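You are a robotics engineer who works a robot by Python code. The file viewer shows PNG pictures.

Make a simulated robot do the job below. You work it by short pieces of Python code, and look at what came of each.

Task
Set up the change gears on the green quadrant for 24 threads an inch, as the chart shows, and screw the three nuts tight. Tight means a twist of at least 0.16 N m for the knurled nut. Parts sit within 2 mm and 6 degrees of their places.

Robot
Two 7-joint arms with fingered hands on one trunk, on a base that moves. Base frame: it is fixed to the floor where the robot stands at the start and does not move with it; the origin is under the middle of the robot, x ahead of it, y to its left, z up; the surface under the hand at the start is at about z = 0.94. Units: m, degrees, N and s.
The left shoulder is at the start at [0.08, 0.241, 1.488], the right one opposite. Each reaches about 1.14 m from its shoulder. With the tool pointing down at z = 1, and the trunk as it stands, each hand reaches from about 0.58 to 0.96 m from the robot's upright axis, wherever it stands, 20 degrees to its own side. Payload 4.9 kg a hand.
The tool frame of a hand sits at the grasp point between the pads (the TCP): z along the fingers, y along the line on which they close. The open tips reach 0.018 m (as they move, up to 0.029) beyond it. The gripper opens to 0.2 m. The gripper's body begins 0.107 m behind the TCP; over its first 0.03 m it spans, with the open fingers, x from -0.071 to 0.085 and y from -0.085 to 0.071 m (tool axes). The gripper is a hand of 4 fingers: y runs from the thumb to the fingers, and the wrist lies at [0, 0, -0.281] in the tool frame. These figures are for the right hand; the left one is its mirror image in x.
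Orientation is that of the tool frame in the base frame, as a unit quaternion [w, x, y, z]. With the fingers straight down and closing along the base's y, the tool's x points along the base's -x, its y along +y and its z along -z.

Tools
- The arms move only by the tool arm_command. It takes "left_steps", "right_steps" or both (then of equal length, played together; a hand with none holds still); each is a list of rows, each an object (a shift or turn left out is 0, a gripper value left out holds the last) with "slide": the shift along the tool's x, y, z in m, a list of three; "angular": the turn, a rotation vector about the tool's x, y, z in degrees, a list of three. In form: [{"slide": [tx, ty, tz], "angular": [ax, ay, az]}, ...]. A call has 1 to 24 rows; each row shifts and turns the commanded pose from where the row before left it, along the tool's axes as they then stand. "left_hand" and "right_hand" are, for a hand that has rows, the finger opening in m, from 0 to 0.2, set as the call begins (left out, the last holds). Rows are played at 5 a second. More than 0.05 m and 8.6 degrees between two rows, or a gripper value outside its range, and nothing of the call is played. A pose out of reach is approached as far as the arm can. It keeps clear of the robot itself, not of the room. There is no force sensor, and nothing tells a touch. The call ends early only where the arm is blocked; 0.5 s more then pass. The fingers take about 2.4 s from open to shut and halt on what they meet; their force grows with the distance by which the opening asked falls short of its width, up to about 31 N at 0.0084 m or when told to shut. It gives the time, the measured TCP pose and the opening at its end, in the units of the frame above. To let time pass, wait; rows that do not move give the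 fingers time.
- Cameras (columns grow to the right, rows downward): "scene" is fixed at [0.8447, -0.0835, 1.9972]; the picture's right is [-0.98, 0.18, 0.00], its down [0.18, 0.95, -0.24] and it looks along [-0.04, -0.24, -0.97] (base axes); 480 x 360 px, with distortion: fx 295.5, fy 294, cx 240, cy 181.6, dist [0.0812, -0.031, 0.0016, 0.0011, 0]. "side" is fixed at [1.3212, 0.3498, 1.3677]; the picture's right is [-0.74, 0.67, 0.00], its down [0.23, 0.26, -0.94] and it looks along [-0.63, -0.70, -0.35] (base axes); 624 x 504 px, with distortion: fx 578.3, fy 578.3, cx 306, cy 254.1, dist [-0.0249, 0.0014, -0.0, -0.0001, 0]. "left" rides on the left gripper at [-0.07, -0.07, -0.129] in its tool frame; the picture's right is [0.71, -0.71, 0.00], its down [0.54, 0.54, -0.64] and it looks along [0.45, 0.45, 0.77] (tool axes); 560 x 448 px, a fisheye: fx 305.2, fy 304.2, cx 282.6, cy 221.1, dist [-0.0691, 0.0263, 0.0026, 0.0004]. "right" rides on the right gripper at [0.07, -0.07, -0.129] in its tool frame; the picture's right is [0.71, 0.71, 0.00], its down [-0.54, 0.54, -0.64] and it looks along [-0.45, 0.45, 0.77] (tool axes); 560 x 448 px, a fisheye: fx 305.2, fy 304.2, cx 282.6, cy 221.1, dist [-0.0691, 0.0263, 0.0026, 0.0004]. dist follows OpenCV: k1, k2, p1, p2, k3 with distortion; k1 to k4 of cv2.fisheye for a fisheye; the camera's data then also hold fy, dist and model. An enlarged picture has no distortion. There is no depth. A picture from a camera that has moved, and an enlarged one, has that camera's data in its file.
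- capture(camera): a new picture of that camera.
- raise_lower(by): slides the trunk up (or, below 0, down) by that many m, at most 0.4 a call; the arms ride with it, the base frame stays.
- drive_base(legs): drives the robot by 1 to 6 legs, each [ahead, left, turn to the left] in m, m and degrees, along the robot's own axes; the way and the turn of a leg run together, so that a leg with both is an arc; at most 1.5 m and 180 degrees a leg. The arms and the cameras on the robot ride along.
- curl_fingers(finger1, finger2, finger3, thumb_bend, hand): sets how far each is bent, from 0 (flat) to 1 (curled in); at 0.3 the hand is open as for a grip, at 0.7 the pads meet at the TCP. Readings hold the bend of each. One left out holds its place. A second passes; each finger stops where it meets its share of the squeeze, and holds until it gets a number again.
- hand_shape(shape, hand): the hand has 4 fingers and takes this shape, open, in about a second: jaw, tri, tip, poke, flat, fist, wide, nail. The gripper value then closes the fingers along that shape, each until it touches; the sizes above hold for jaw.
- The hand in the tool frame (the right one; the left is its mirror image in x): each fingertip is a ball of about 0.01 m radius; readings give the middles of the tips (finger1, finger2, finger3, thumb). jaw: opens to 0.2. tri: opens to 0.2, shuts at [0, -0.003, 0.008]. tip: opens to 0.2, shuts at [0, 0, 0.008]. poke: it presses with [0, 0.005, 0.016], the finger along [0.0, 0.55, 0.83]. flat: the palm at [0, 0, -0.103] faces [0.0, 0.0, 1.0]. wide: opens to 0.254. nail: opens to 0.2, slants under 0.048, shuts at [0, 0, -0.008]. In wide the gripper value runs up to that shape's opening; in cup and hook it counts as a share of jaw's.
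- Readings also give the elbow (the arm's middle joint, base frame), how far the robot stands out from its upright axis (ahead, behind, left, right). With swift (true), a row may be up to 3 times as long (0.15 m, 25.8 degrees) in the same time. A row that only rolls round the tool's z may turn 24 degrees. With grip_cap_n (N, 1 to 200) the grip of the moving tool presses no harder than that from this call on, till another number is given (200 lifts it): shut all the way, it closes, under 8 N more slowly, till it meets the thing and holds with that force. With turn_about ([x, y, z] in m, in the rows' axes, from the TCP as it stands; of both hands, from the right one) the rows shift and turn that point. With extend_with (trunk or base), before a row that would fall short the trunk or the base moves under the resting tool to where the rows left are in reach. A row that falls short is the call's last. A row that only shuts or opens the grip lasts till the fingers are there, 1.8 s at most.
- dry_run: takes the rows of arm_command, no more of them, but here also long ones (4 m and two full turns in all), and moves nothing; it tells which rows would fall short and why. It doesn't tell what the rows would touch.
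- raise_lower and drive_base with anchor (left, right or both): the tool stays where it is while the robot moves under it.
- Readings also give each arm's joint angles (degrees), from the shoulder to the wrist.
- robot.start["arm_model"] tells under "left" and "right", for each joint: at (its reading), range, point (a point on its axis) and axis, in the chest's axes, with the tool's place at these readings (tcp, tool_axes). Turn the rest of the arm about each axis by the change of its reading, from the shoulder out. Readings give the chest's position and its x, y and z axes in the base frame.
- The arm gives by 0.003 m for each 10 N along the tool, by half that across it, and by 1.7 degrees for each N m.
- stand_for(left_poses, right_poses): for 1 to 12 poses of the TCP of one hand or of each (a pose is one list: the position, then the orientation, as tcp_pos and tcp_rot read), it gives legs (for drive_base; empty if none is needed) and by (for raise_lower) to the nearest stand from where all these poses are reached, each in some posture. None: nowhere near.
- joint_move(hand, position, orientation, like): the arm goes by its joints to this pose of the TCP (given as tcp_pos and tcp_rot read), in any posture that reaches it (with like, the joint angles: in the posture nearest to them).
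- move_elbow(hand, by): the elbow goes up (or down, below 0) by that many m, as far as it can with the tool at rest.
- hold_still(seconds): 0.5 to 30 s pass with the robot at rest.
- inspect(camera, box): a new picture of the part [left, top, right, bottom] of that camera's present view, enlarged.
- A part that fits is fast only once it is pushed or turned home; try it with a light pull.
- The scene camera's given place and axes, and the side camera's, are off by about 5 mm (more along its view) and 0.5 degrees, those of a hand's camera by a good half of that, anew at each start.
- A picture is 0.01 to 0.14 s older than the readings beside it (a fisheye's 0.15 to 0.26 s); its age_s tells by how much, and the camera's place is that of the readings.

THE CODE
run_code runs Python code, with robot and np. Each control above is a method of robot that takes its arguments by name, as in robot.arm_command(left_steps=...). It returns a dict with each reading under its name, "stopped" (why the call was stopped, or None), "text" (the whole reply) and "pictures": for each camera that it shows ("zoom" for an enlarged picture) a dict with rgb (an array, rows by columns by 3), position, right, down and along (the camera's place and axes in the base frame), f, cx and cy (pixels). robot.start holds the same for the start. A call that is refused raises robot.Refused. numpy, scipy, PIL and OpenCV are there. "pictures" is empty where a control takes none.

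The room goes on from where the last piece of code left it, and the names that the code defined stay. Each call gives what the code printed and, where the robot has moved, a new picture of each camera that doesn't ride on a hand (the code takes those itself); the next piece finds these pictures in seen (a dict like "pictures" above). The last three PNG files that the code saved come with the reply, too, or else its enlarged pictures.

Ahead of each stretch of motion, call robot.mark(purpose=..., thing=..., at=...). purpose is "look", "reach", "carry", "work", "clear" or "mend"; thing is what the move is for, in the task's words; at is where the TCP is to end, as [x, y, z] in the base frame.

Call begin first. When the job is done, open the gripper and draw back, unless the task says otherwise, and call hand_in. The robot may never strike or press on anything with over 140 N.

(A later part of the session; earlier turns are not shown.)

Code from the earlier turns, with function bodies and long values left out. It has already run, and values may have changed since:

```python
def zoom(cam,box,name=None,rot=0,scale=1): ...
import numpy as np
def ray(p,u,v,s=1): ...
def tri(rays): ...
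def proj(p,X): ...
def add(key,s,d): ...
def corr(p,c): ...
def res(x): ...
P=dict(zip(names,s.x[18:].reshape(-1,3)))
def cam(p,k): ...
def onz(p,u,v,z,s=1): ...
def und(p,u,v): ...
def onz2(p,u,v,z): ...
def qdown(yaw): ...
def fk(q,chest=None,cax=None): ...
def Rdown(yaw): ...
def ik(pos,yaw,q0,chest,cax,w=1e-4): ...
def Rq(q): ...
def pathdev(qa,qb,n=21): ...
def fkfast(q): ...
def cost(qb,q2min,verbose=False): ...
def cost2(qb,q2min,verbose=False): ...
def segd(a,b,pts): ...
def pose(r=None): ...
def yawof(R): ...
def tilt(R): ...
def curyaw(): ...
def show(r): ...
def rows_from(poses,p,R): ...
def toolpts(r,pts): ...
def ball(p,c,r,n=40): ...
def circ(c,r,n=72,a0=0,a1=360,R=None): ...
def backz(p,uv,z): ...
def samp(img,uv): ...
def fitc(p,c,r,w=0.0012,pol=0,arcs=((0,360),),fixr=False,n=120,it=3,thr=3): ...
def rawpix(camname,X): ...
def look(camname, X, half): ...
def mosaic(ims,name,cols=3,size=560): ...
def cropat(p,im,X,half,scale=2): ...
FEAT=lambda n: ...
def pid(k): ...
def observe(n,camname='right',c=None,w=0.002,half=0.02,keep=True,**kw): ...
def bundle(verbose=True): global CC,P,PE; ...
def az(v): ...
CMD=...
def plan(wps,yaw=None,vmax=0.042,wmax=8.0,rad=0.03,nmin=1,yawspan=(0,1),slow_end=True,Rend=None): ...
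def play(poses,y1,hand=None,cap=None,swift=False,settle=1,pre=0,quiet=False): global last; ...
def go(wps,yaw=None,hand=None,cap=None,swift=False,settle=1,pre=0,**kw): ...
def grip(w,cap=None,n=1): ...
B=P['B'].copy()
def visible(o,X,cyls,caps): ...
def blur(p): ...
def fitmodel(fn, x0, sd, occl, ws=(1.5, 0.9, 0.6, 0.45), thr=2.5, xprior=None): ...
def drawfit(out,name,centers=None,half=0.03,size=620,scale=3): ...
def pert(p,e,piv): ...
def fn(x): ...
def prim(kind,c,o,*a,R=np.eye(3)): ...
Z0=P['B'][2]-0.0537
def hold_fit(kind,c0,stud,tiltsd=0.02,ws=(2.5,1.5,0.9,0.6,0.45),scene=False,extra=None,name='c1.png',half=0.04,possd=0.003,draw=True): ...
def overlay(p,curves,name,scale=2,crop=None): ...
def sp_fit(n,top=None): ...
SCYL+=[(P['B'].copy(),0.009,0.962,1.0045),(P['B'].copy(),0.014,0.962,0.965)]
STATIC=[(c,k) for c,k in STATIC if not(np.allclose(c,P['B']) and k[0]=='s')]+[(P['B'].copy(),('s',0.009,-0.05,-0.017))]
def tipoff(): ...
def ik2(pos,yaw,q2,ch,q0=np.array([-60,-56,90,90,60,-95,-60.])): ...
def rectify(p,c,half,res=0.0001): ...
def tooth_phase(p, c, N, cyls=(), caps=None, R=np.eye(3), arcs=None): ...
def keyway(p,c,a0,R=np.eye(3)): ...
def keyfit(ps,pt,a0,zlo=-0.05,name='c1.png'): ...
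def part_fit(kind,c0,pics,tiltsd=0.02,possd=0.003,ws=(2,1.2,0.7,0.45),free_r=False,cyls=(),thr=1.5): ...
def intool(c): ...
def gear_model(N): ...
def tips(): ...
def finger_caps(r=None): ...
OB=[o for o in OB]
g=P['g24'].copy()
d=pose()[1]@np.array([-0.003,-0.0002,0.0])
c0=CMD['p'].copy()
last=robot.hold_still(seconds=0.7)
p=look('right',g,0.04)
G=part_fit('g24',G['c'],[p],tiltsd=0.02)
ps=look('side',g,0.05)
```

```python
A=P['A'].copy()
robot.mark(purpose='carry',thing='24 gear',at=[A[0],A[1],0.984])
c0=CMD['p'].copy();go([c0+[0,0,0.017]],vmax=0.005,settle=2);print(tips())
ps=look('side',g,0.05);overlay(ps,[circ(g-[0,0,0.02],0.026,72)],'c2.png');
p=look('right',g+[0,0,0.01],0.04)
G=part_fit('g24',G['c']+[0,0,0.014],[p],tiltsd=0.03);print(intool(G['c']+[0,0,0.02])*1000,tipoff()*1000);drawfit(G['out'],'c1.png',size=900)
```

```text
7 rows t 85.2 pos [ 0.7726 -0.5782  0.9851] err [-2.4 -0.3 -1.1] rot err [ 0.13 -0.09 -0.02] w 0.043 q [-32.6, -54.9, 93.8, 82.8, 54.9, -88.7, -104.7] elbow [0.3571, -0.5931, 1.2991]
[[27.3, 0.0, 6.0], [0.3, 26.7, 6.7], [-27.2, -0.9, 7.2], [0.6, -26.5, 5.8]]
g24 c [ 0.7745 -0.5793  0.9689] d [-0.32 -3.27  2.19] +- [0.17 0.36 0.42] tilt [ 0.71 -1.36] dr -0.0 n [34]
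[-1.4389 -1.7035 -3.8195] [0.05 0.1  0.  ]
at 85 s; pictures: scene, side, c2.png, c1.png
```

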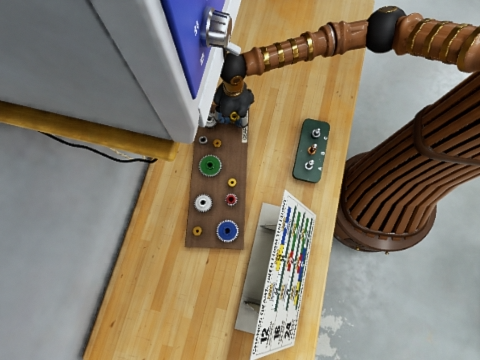

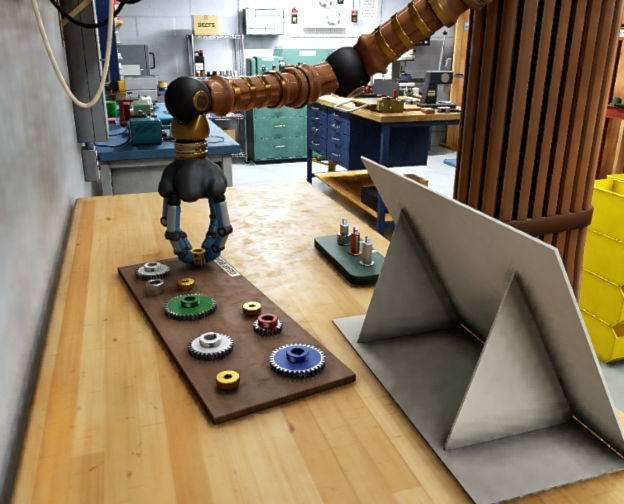

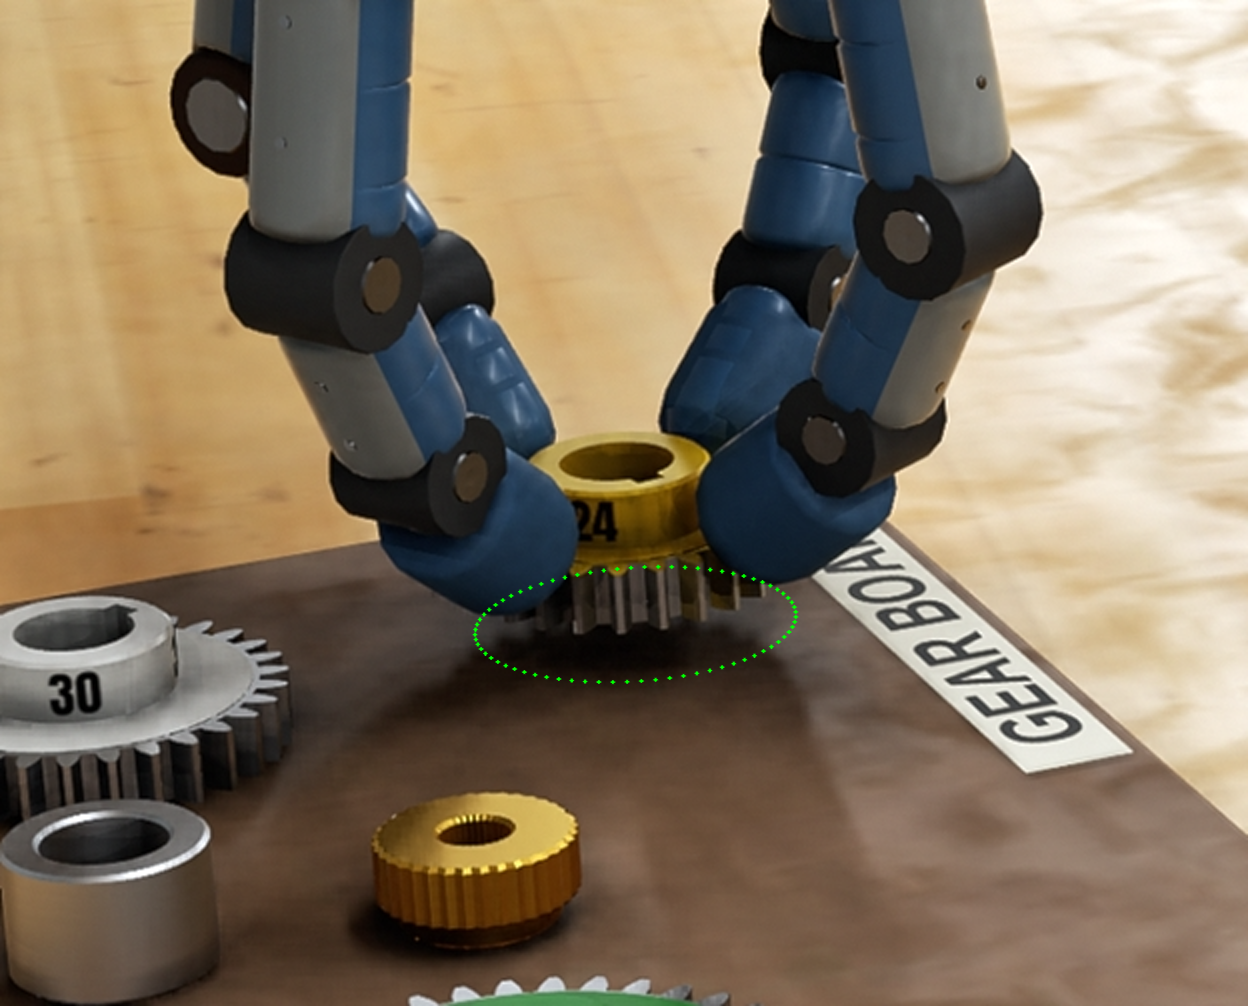

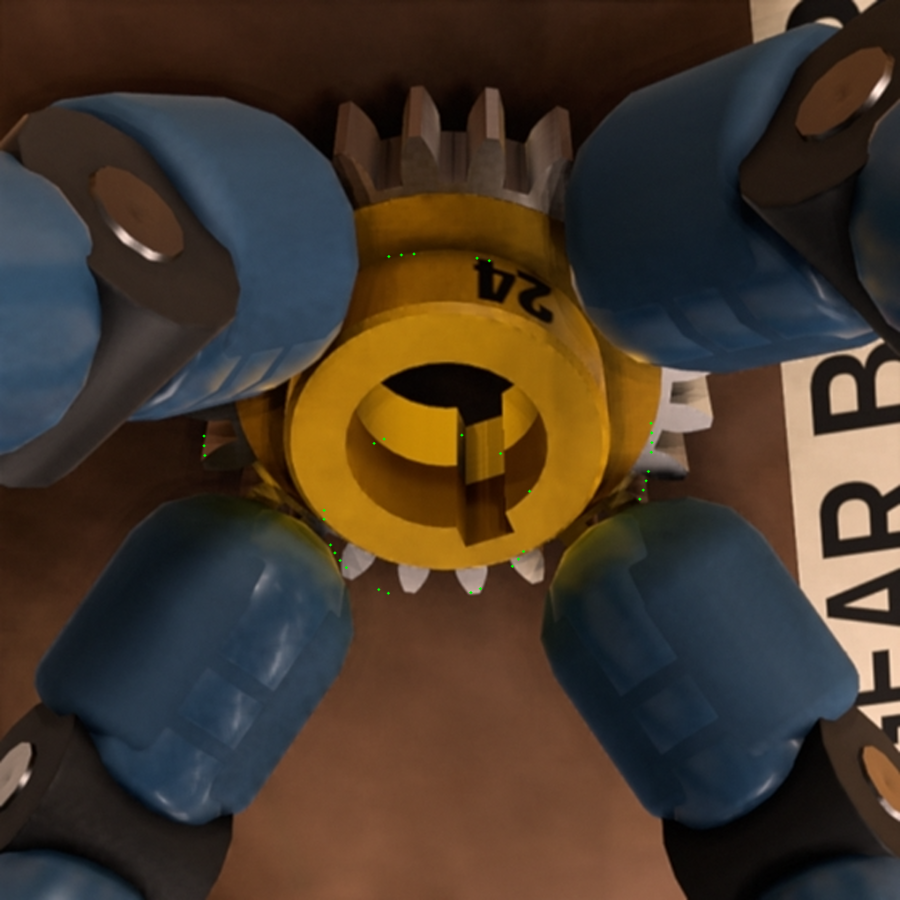

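```python
c1=np.array([0.7735,-0.5775,0.961])
G=part_fit('g24',c1,[p],tiltsd=0.03,ws=(3,2,1.2,0.7,0.45));print(intool(G['c']+[0,0,0.02])*1000)
last=robot.hold_still(seconds=2);print(last['right_width'],tips())
p=look('right',g+[0,0,0.01],0.04);ps=look('side',g,0.05)
G=part_fit('g24',G['c'],[p],tiltsd=0.03);print(intool(G['c']+[0,0,0.02])*1000)
G2=part_fit('g24',G['c'],[ps],tiltsd=0.03,possd=0.001)
drawfit(G['out']+G2['out'],'c1.png',size=900)
```

```text
g24 c [ 0.7727 -0.5792  0.959 ] d [-0.77 -1.7  -1.98] +- [0.11 0.23 0.3 ] tilt [ 0.4  -0.04] dr -0.0 n [80]
[ 0.2472 -0.9878  6.0805]
0.043 [[27.3, 0.0, 6.0], [0.3, 26.7, 6.7], [-27.2, -0.9, 7.2], [0.6, -26.5, 5.8]]
g24 c [ 0.7726 -0.5791  0.959 ] d [-0.1   0.08  0.03] +- [0.11 0.23 0.29] tilt [0.38 0.  ] dr -0.0 n [83]
[ 0.2541 -1.0105  6.154 ]
g24 c [ 0.7731 -0.5798  0.9601] d [ 0.46 -0.69  1.05] +- [0.5  0.81 0.34] tilt [-0.07  0.83] dr 0.0 n [58]
at 87 s; pictures: scene, side, c1.png
```

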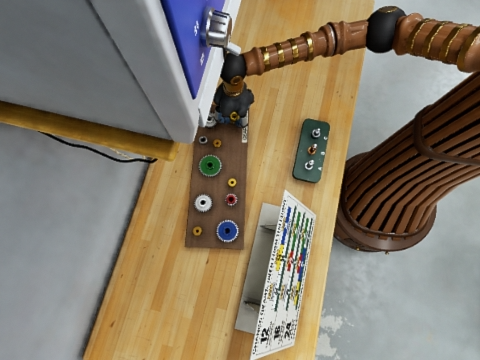

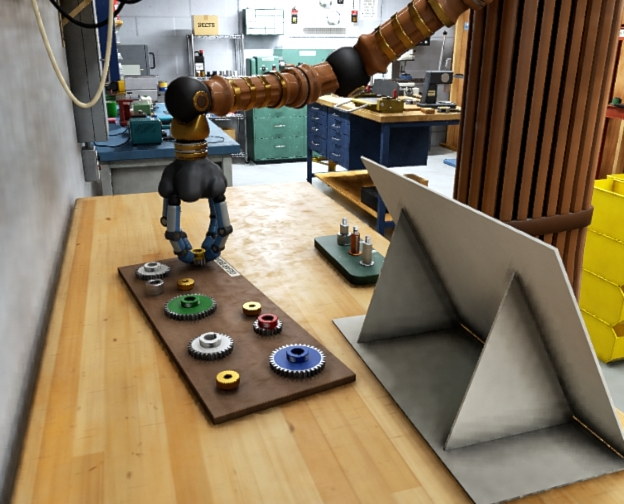

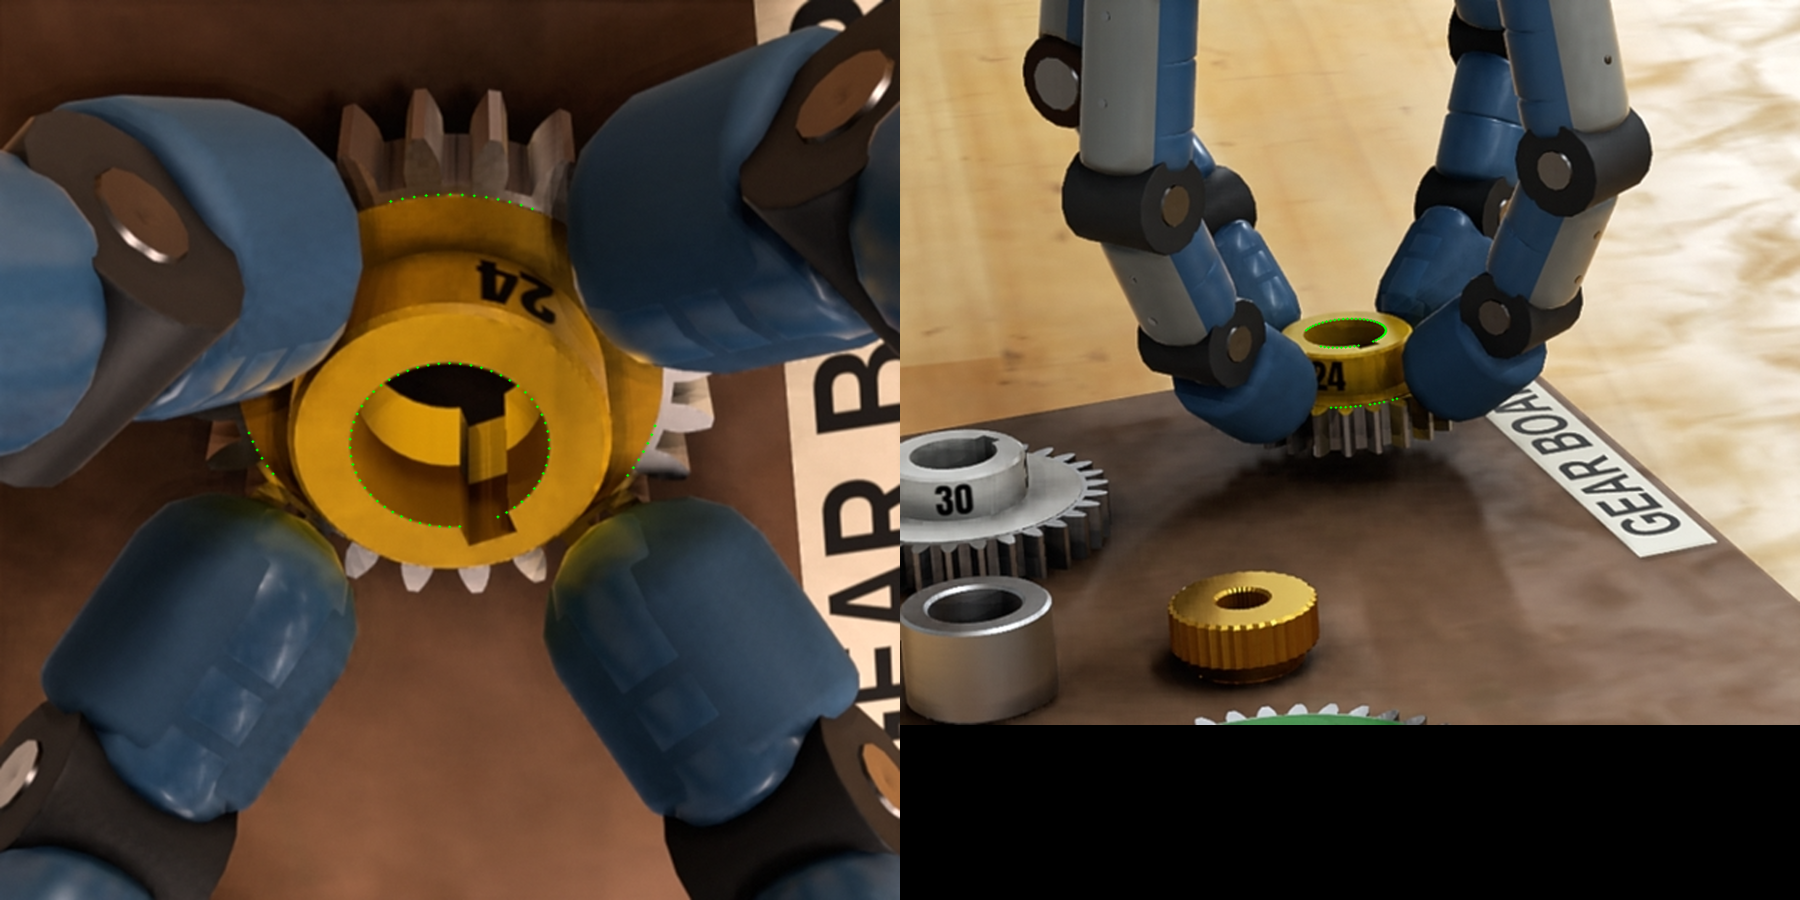

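```python
off=pose()[1]@np.array([0.00025,-0.0006,0]);off[2]=0;t=A-off;c0=CMD['p'].copy()
go([(c0[0],c0[1],1.062),(t[0],t[1],1.066),(t[0],t[1],1.049)],vmax=0.026,rad=0.04,settle=1)
go([(t[0],t[1],1.036)],vmax=0.005,settle=3)
print(tips())
SCYL+=[(P['C'].copy(),0.015,0.965,0.985)]
STATIC=[(c,k) for c,k in STATIC if not(np.allclose(c,P['C']) and k[0]=='c' and k[2]<-0.05)]+[(P['C'].copy(),('s',0.015,-0.051,-0.036,8))]
def expect(tl):  # part bottom centre from its place in the tool
    pp,RR=pose();return pp+RR@np.array(tl)
F=hold_fit('g24',expect([0.00025,-0.0008,0.0258]),'A',ws=(2.0,1.3,0.9,0.6,0.45))
```

```text
20 rows t 91.4 pos [ 0.5409 -0.3435  1.0468] err [-1.8  0.2 -2.2] rot err [ 0.13 -0.09 -0.02] w 0.043 q [-8.1, -49.8, 66.2, 136.1, 46.2, -104.2, -72.2] elbow [0.204, -0.5773, 1.2542]
6 rows t 92.7 pos [ 0.541  -0.3439  1.0347] err [-1.7 -0.2 -1.3] rot err [ 0.13 -0.09 -0.02] w 0.043 q [-7.6, -49.8, 64.7, 135.1, 45.2, -102.8, -72.6] elbow [0.196, -0.5779, 1.2521]
[[27.3, 0.0, 6.0], [0.3, 26.7, 6.7], [-27.2, -0.9, 7.2], [0.6, -26.5, 5.8]]
part-stud mm [-1.43 -1.36 -8.19] +- [0.09 0.14 0.11] tilt rotvec deg [ 0.52 -0.06] +- [0.27 0.22] cam err [-0.98 -1.07  0.62] [ 0.26 -0.28  0.08] side [-0.25  0.05] n [39, 82, 107, 33, 49, 0]
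at 93 s; pictures: scene, side, c1.png
```

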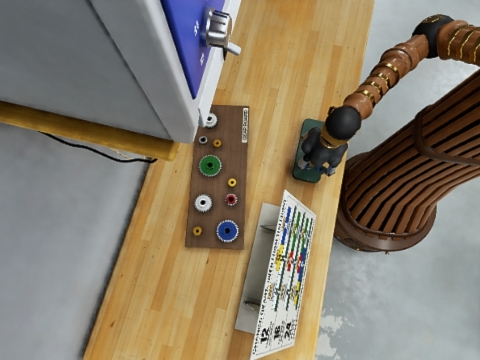

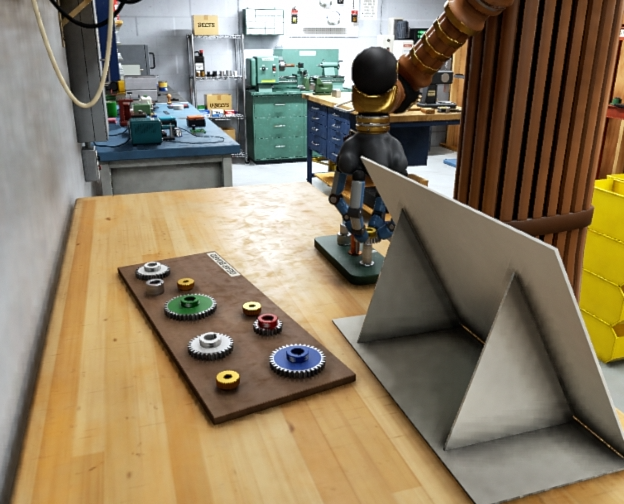

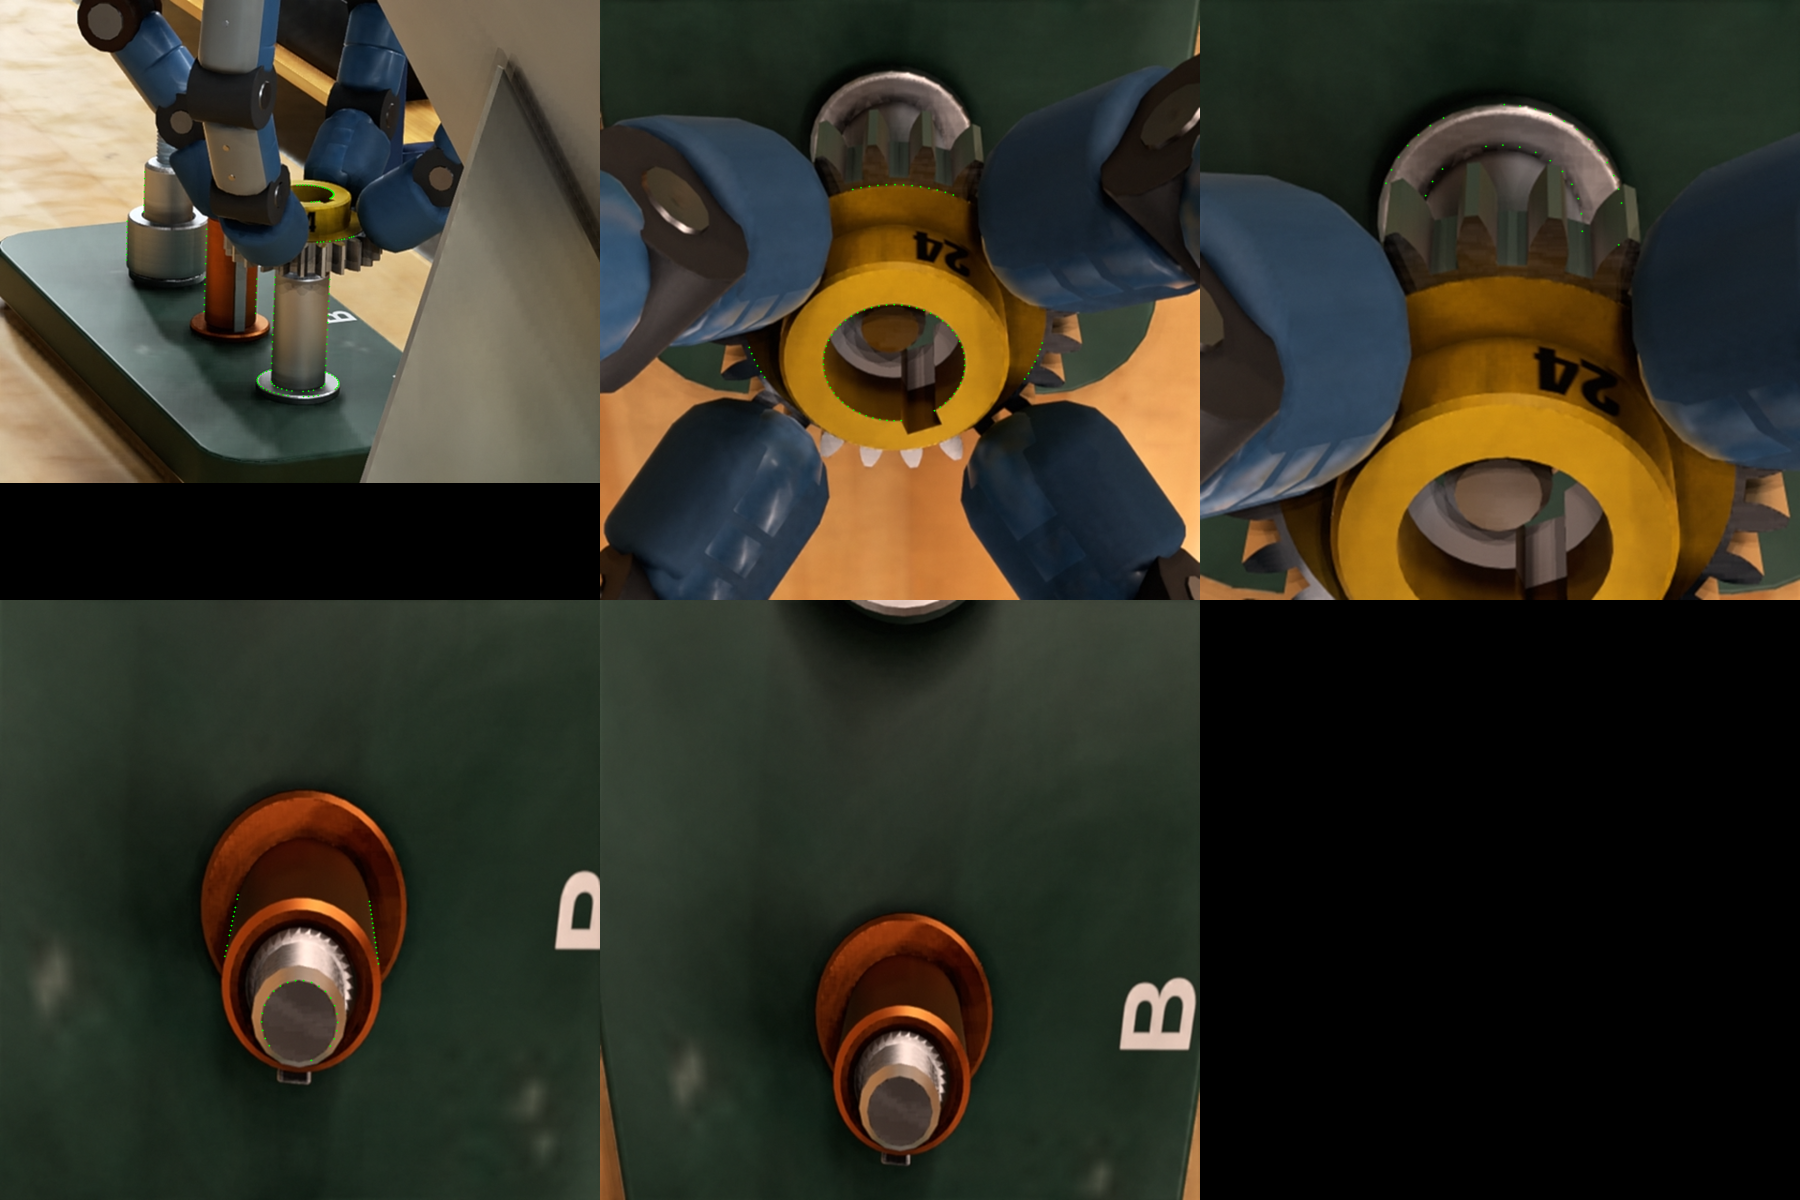

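```python
print(tooth_phase(F['hp'],F['c']+[0,0,0.01],24,cyls=[(F['c'],0.015,F['c'][2]+0.01,F['c'][2]+0.02)]))
c0=CMD['p'].copy();d=np.array([0.0013,0.0013,0])
go([c0+d+[0,0,-0.002],c0+d+[0,0,-0.0455]],vmax=0.006,rad=0.002,settle=1);print(tips())
F=hold_fit('g24',P['A']+[0,0,-0.0535],'A',draw=False,ws=(1.5,0.9,0.6,0.45));drawfit(F['out'][:3],'c1.png',size=800)
```

```text
(np.float64(11.08835404907887), [(30, 1.25), (60, 1.22), (210, -5.68), (240, -5.36)])
12 rows t 95.2 pos [ 0.5429 -0.3407  0.9902] err [-1.1  1.7 -0.3] rot err [-0.07 -0.25 -0.02] w 0.0434 q [-6.7, -49.3, 59.6, 130.8, 41.1, -97.5, -73.8] elbow [0.1938, -0.57, 1.2459]
[[28.1, -0.8, 6.0], [0.3, 26.7, 6.7], [-27.2, -0.9, 7.2], [0.6, -26.5, 5.8]]
part-stud mm [ -0.14   0.5  -53.88] +- [0.09 0.14 0.14] tilt rotvec deg [ 0.39 -0.24] +- [0.37 0.25] cam err [-0.11 -0.66  1.08] [-0.14 -0.11  0.15] side [-0.19  0.01] n [25, 59, 37, 43, 55, 0]
at 95 s; pictures: scene, side, c1.png
```

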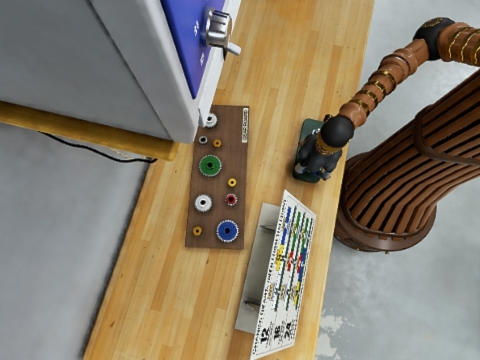

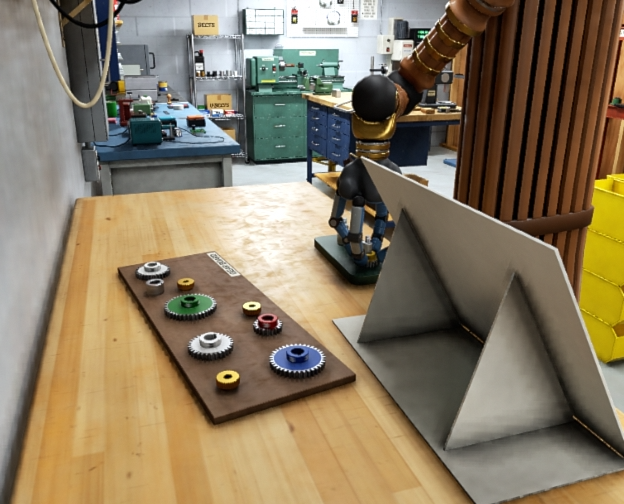

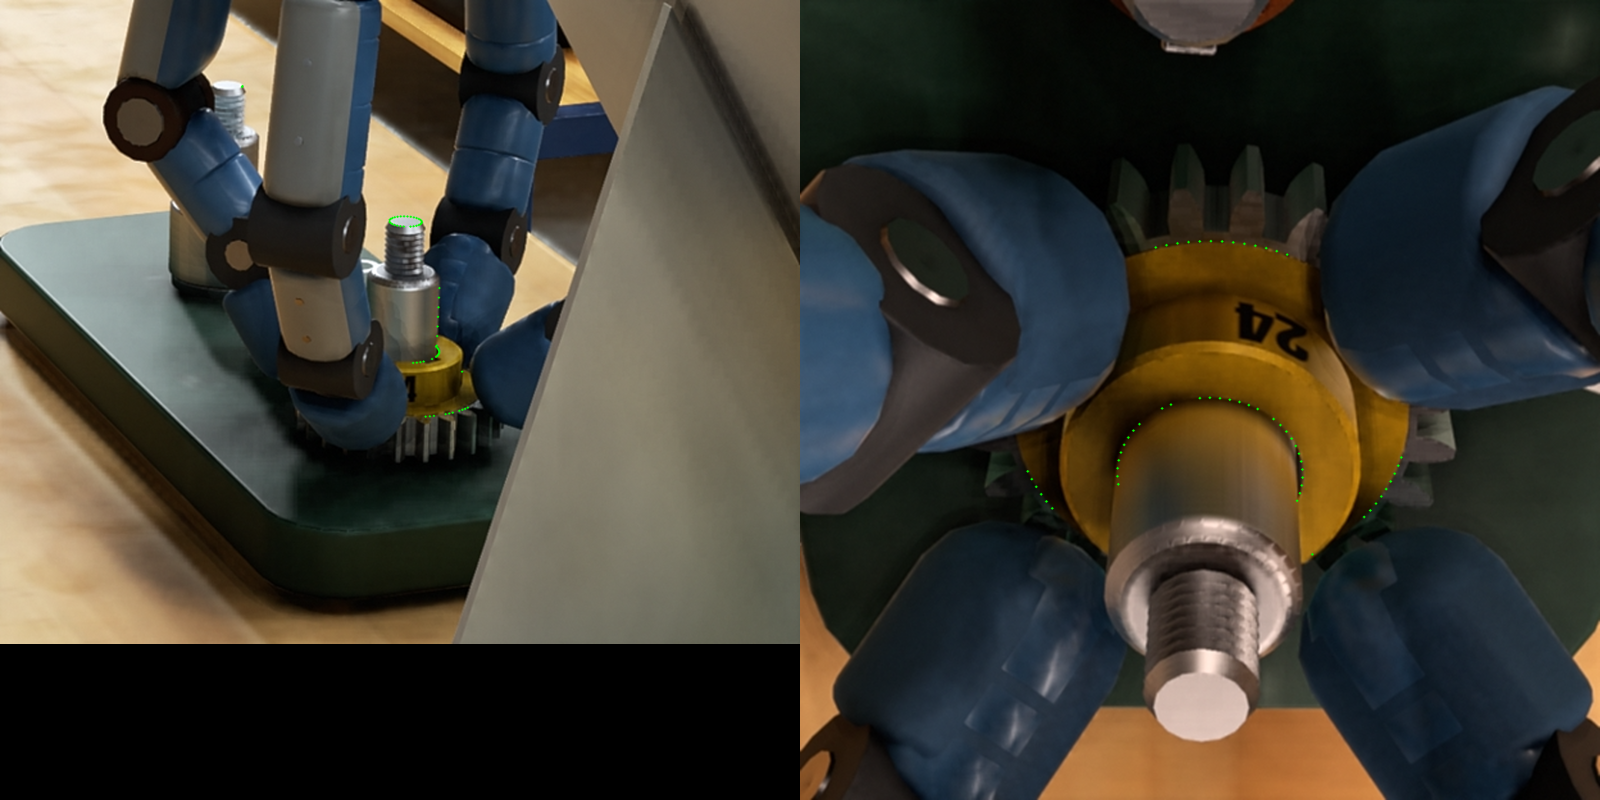

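```python
c0=CMD['p'].copy()
robot.mark(purpose='clear',thing='24 gear',at=[c0[0],c0[1],1.05])
grip(0.066)
g=np.array([0.8715,-0.1678,0.972])
robot.mark(purpose='reach',thing='36 gear',at=[g[0],g[1],0.977])
go([c0+[0,0,0.065],(0.68,-0.42,1.06),(0.85,-0.36,1.05),(g[0],g[1]-0.01,1.03),(g[0],g[1],1.0)],yaw=20.1,rad=0.06,settle=3)
p=look('right',g,0.045)
G=part_fit('g36',g-[0,0,0.02],[p],tiltsd=0.003);print(intool(G['c']+[0,0,0.02])*1000);print(tooth_phase(p,G['c']+[0,0,0.01],36),keyway(p,G['c']+[0,0,0.02],65));drawfit(G['out'],'c1.png',size=800)
pt=look('scene',P['A']-[0,0,0.04],0.04);overlay(pt,[circ(np.r_[P['A'][:2],Z0+0.01],0.026,48)],'c2.png',2.5)
ph24=tooth_phase(pt,np.r_[P['A'][:2],Z0+0.01],24,cyls=SCYL+[(P['A'],0.015,Z0+0.01,Z0+0.02)],caps=[]);print(ph24)
```

```text
1 rows t 96.2 pos [ 0.5424 -0.343   0.9878] err [-1.6 -0.6 -2.7] rot err [ 0.13 -0.09 -0.02] w 0.0667 q [-6.7, -49.2, 59.5, 130.6, 41.2, -97.3, -73.9] elbow [0.1953, -0.5723, 1.2468]
tips [[43.0, -0.4, 7.9], [-0.3, 42.6, 8.1], [-43.4, 0.4, 8.5], [0.2, -43.0, 7.5]]
20 rows t 100.3 pos [ 0.8708 -0.1658  0.9987] err [-0.7  2.  -1.3] rot err [ 0.13 -0.09 -0.06] w 0.0667 q [-72.3, -53.0, 98.9, 82.4, 52.1, -92.2, -67.5] elbow [0.5401, -0.4277, 1.2919]
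g36 c [ 0.8713 -0.1676  0.9525] d [-0.16  0.15  0.53] +- [0.04 0.08 0.14] tilt [0.12 0.01] dr -0.0 n [142]
[ 0.184  -1.966  26.1645]
(np.float64(2.908381424324892), [(0, -0.05), (30, 0.0), (60, 0.04), (90, 0.07), (120, 0.09), (210, 0.13), (240, -0.16), (270, -0.23), (330, -0.14)]) [[62.95  5.03]
 [62.85  5.02]
 [62.65  4.95]]
(np.float64(12.163170171003786), [(0, 1.05), (30, 1.1), (60, 0.83), (90, 0.37), (120, -0.16), (150, -0.66), (180, -1.03), (210, -1.18), (240, -0.94), (270, -0.42), (300, 0.26), (330, 0.73)])
at 100 s; pictures: scene, side, c1.png, c2.png
```

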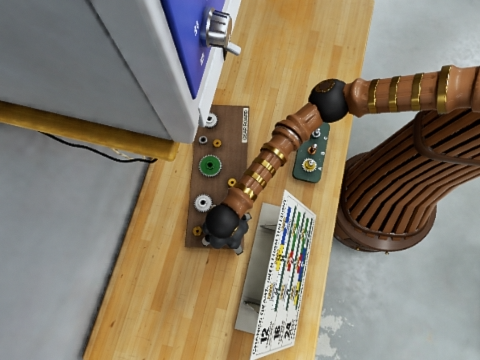

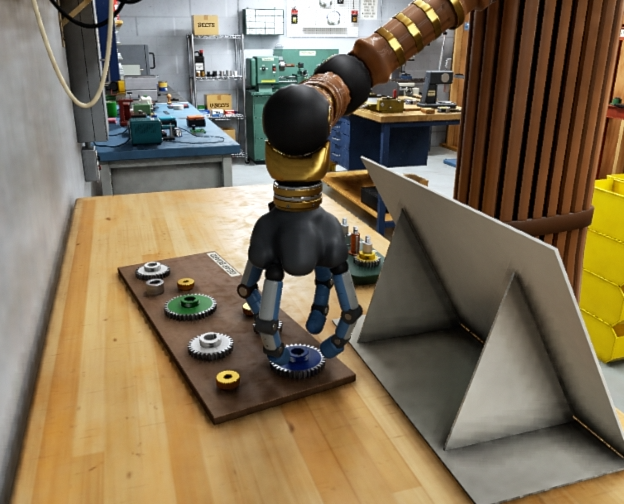

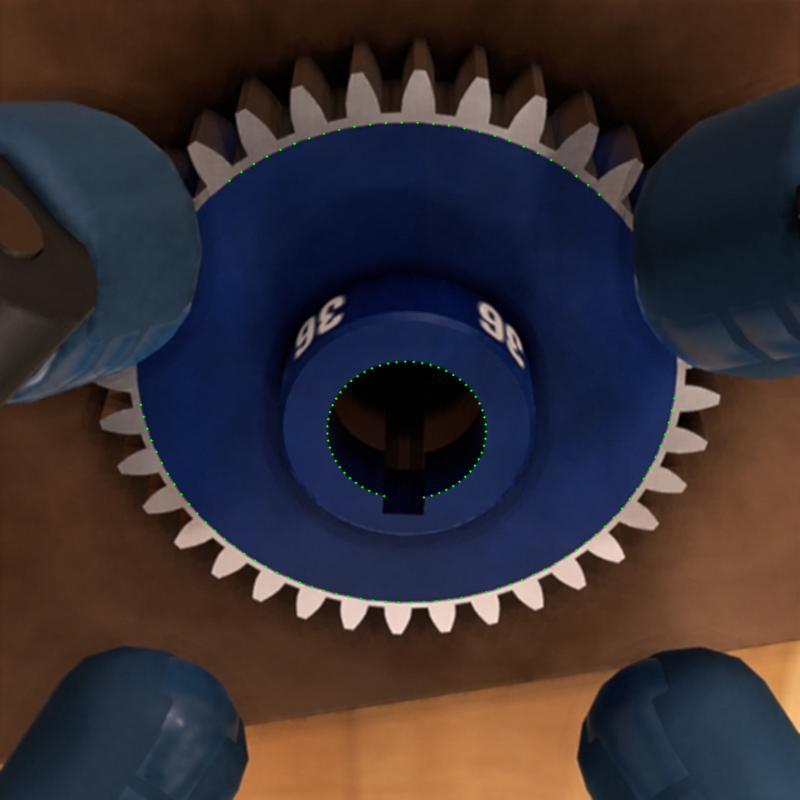

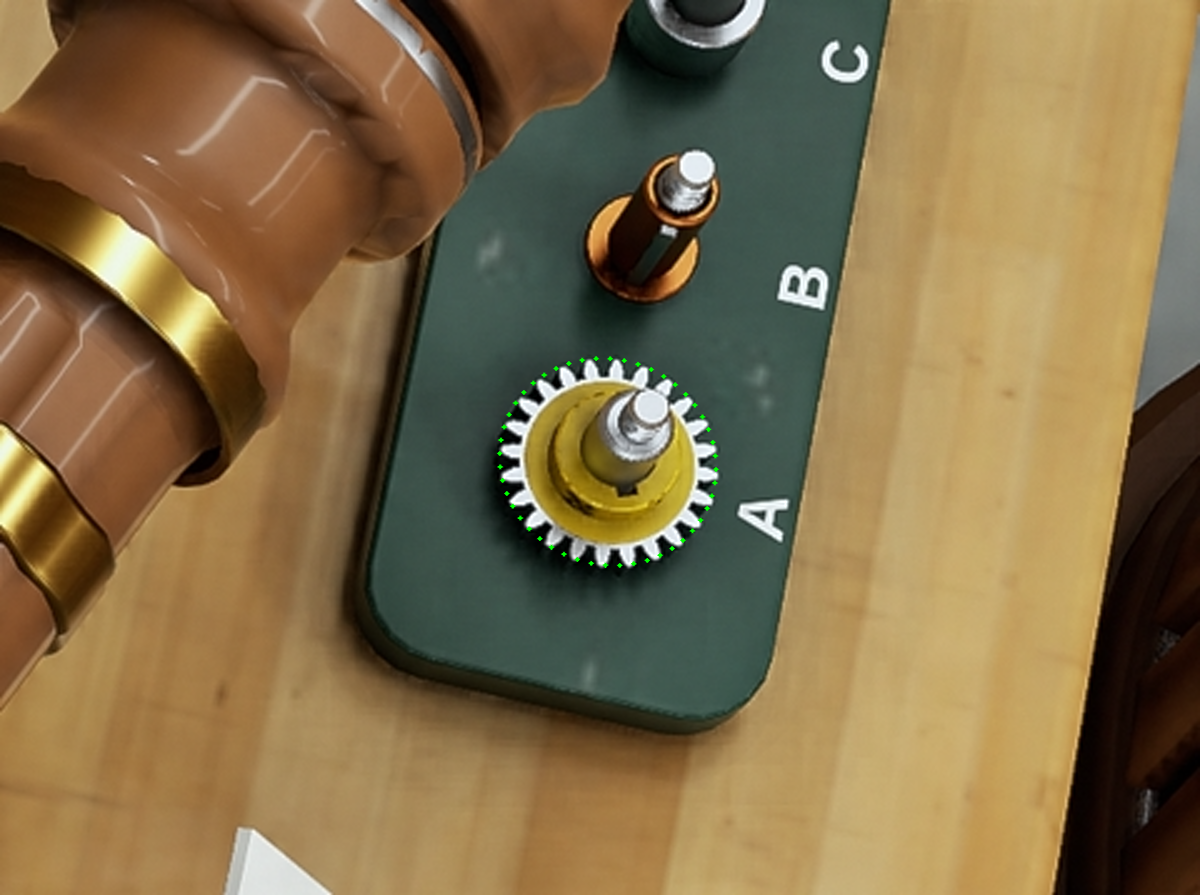

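```python
d=pose()[1]@np.array([0.0002,-0.0017,0.0]);c0=CMD['p'].copy()
go([c0+[d[0],d[1],-0.012],c0+[d[0],d[1],-0.0217]],yaw=17.9,vmax=0.007,rad=0.005,settle=2);print(tips())
p=look('right',g,0.045)
G=part_fit('g36',G['c'],[p],tiltsd=0.003);print(intool(G['c']+[0,0,0.01])*1000)
```

```text
7 rows t 101.8 pos [ 0.8705 -0.1706  0.9769] err [-1.4 -1.1 -1.4] rot err [ 0.24 -0.08  0.16] w 0.0665 q [-72.3, -52.0, 98.3, 80.5, 51.2, -90.3, -66.6] elbow [0.5338, -0.4225, 1.283]
[[43.0, -0.4, 7.9], [-0.3, 42.6, 8.1], [-43.4, 0.4, 8.5], [0.2, -43.0, 7.5]]
g36 c [ 0.871  -0.1684  0.9515] d [-0.35 -0.72 -1.01] +- [0.04 0.07 0.11] tilt [ 0.16 -0.07] dr -0.0 n [148]
[-1.1196  1.9134 15.3838]
at 102 s; pictures: scene, side, 395_zoom.png
```

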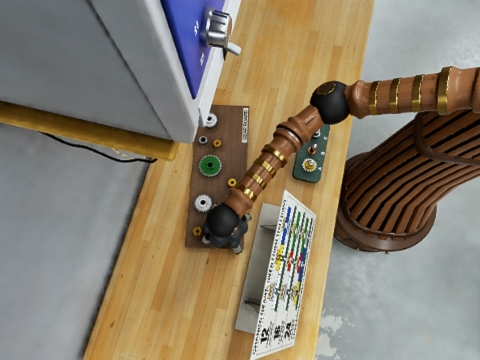

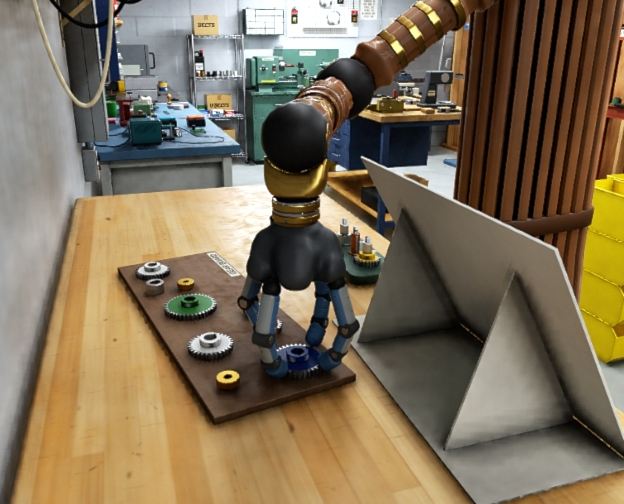

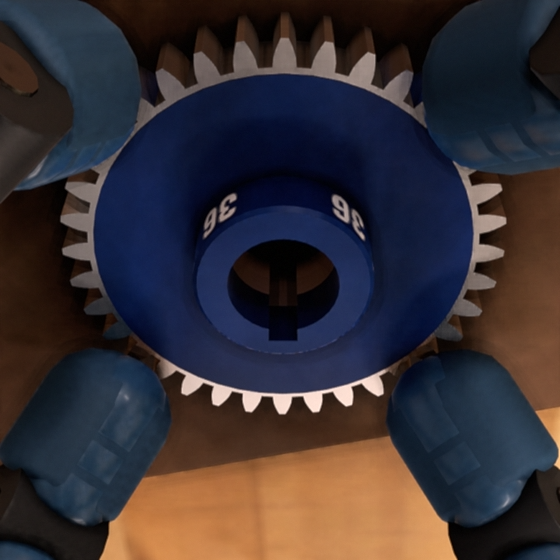

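```python
d=pose()[1]@np.array([-0.0008,0.0015,0.0]);d[2]=-0.001
go([CMD['p']+d],nmin=1,settle=1)
grip(0.0,cap=25,n=1)
last=robot.hold_still(seconds=1.0);print((pose()[0]-CMD['p'])*1000,last['right_width'],tips(),last['right_bend'])
p=look('right',g,0.045);ps=look('side',g,0.05)
G=part_fit('g36',G['c'],[p],tiltsd=0.02,ws=(3,2,1.2,0.7,0.45));print(intool(G['c']+[0,0,0.01])*1000)
G2=part_fit('g36',G['c'],[ps],tiltsd=0.02,possd=0.001)
drawfit(G['out']+G2['out'],'c1.png',size=900)
```

```text
2 rows t 102.5 pos [ 0.872  -0.1687  0.9771] err [-0.2 -0.9 -0.2] rot err [ 0.13 -0.1   0.16] w 0.0664 q [-72.5, -52.0, 98.3, 80.3, 51.2, -90.2, -66.6] elbow [0.5377, -0.4221, 1.2819]
1 rows t 103.2 pos [ 0.8704 -0.1676  0.9786] err [-1.8  0.2  1.3] rot err [ 0.02 -0.11  0.16] w 0.0621 q [-72.6, -52.0, 98.3, 80.4, 51.2, -90.3, -66.4] elbow [0.5375, -0.4198, 1.2836]
tips [[40.6, -0.5, 7.1], [0.2, 39.3, 6.6], [-40.3, -0.1, 6.9], [0.7, -37.2, 7.4]]
[-1.8901  0.3915  1.5   ] 0.0615 [[39.9, 0.2, 7.8], [0.0, 39.1, 7.9], [-40.3, -0.1, 6.9], [0.7, -37.2, 7.4]] [0.58, 0.58, 0.58, 0.58]
g36 c [ 0.8715 -0.1665  0.9515] d [0.48 1.91 0.  ] +- [0.05 0.09 0.14] tilt [0.23 0.01] dr -0.0 n [130]
[-1.4418  0.5212 17.2692]
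g36 c [ 0.8716 -0.1678  0.9522] d [ 0.15 -1.38  0.68] +- [0.54 0.62 0.47] tilt [0.04 0.18] dr -0.0 n [105]
at 104 s; pictures: scene, side, c1.png
```

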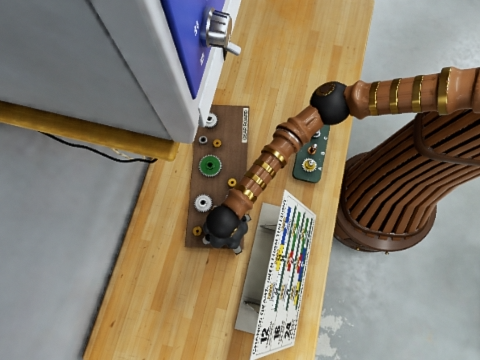

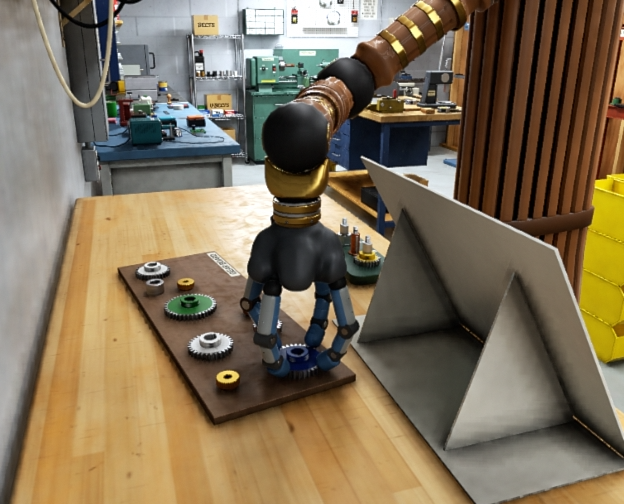

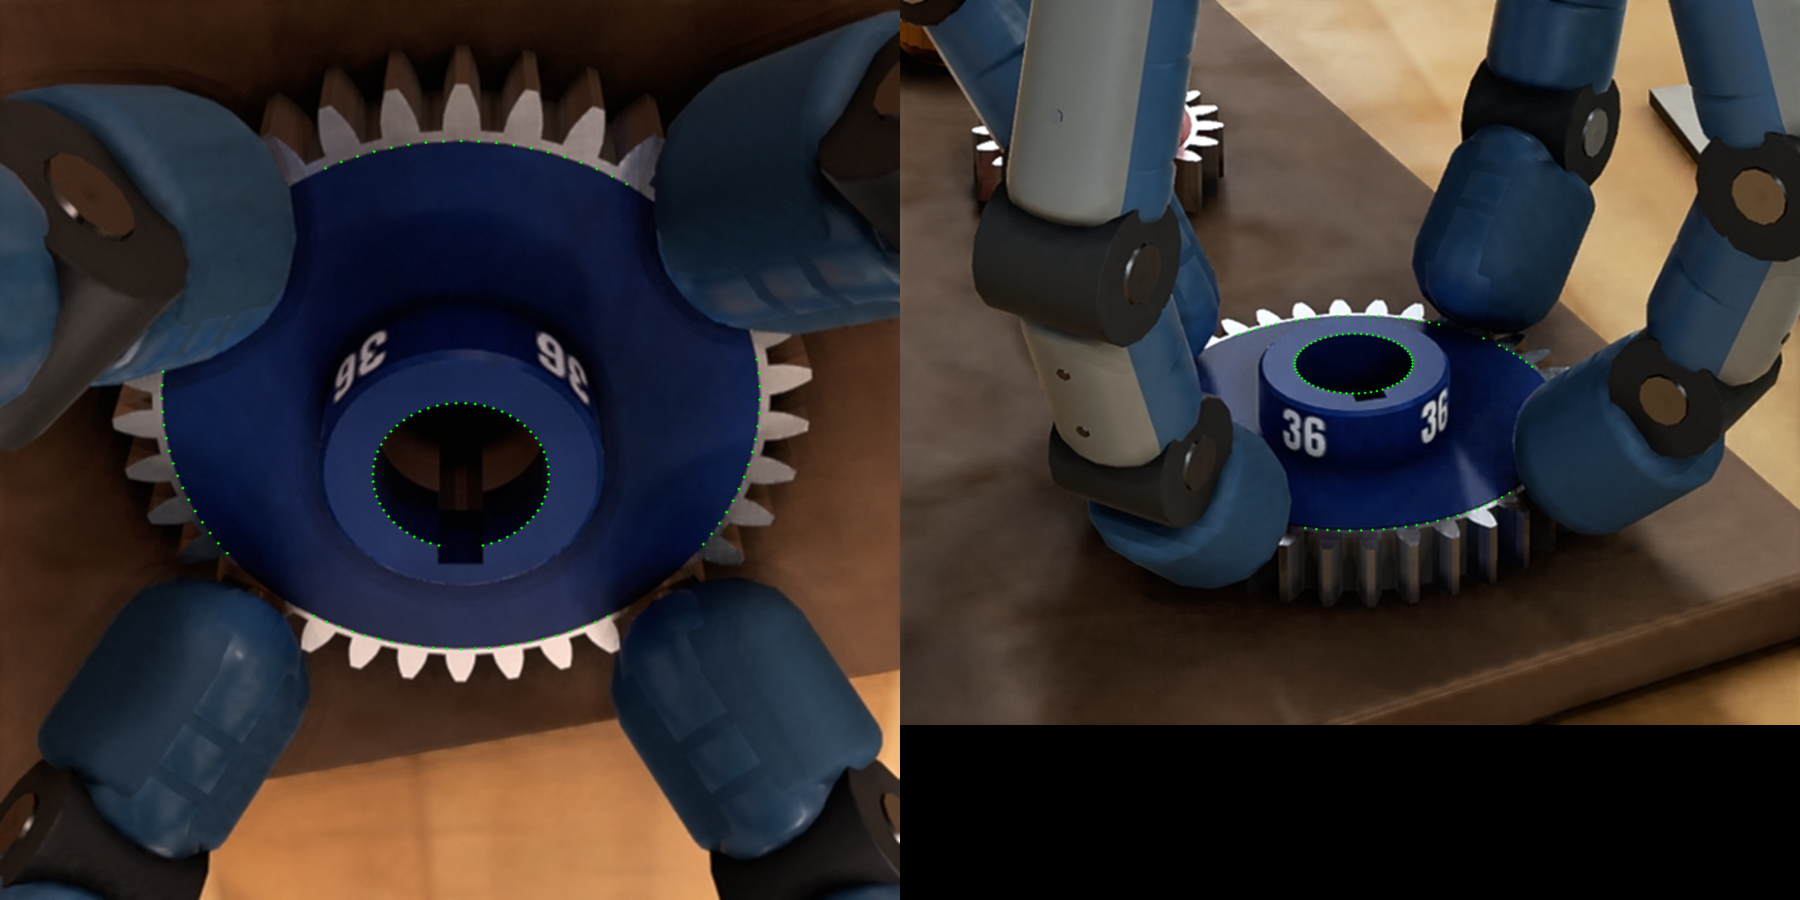

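```python
robot.mark(purpose='carry',thing='36 gear',at=[B[0],B[1],0.992])
c0=CMD['p'].copy();go([c0+[0,0,0.012]],vmax=0.003,settle=2);print(tips())
last=robot.hold_still(seconds=1.0);print(last['right_width'],tips())
p=look('right',g,0.045);ps=look('side',g,0.05)
G2=part_fit('g36',G['c']+[0,0,0.006],[ps],tiltsd=0.02,possd=0.004,ws=(5,3,2,1.2,0.7,0.45))
G=part_fit('g36',G2['c'],[p],tiltsd=0.02,ws=(3,2,1.2,0.7,0.45));print(intool(G['c']+[0,0,0.01])*1000)
drawfit(G['out']+G2['out'],'c1.png',size=900)
```

```text
8 rows t 106.0 pos [ 0.8722 -0.1675  0.9888] err [ 0.   0.3 -0.5] rot err [-0.11 -0.02  0.16] w 0.0604 q [-72.3, -52.6, 98.5, 81.5, 51.6, -91.3, -65.9] elbow [0.539, -0.4251, 1.2873]
[[39.3, -0.3, 7.9], [0.0, 39.1, 7.9], [-40.2, -1.2, 7.2], [0.7, -37.2, 7.4]]
0.0604 [[39.3, -0.3, 7.9], [0.0, 39.1, 7.9], [-40.2, -1.2, 7.2], [0.7, -37.2, 7.4]]
g36 c [ 0.8681 -0.167   0.962 ] d [-3.37 -0.54  4.46] +- [2.08 2.3  1.76] tilt [-0.15  0.57] dr -0.0 n [47]
g36 c [ 0.8679 -0.1649  0.9597] d [-0.25  2.09 -2.3 ] +- [0.11 0.3  0.44] tilt [ 0.78 -0.88] dr -0.0 n [51]
[ 3.294   3.6176 18.9144]
at 107 s; pictures: scene, side, c1.png
```

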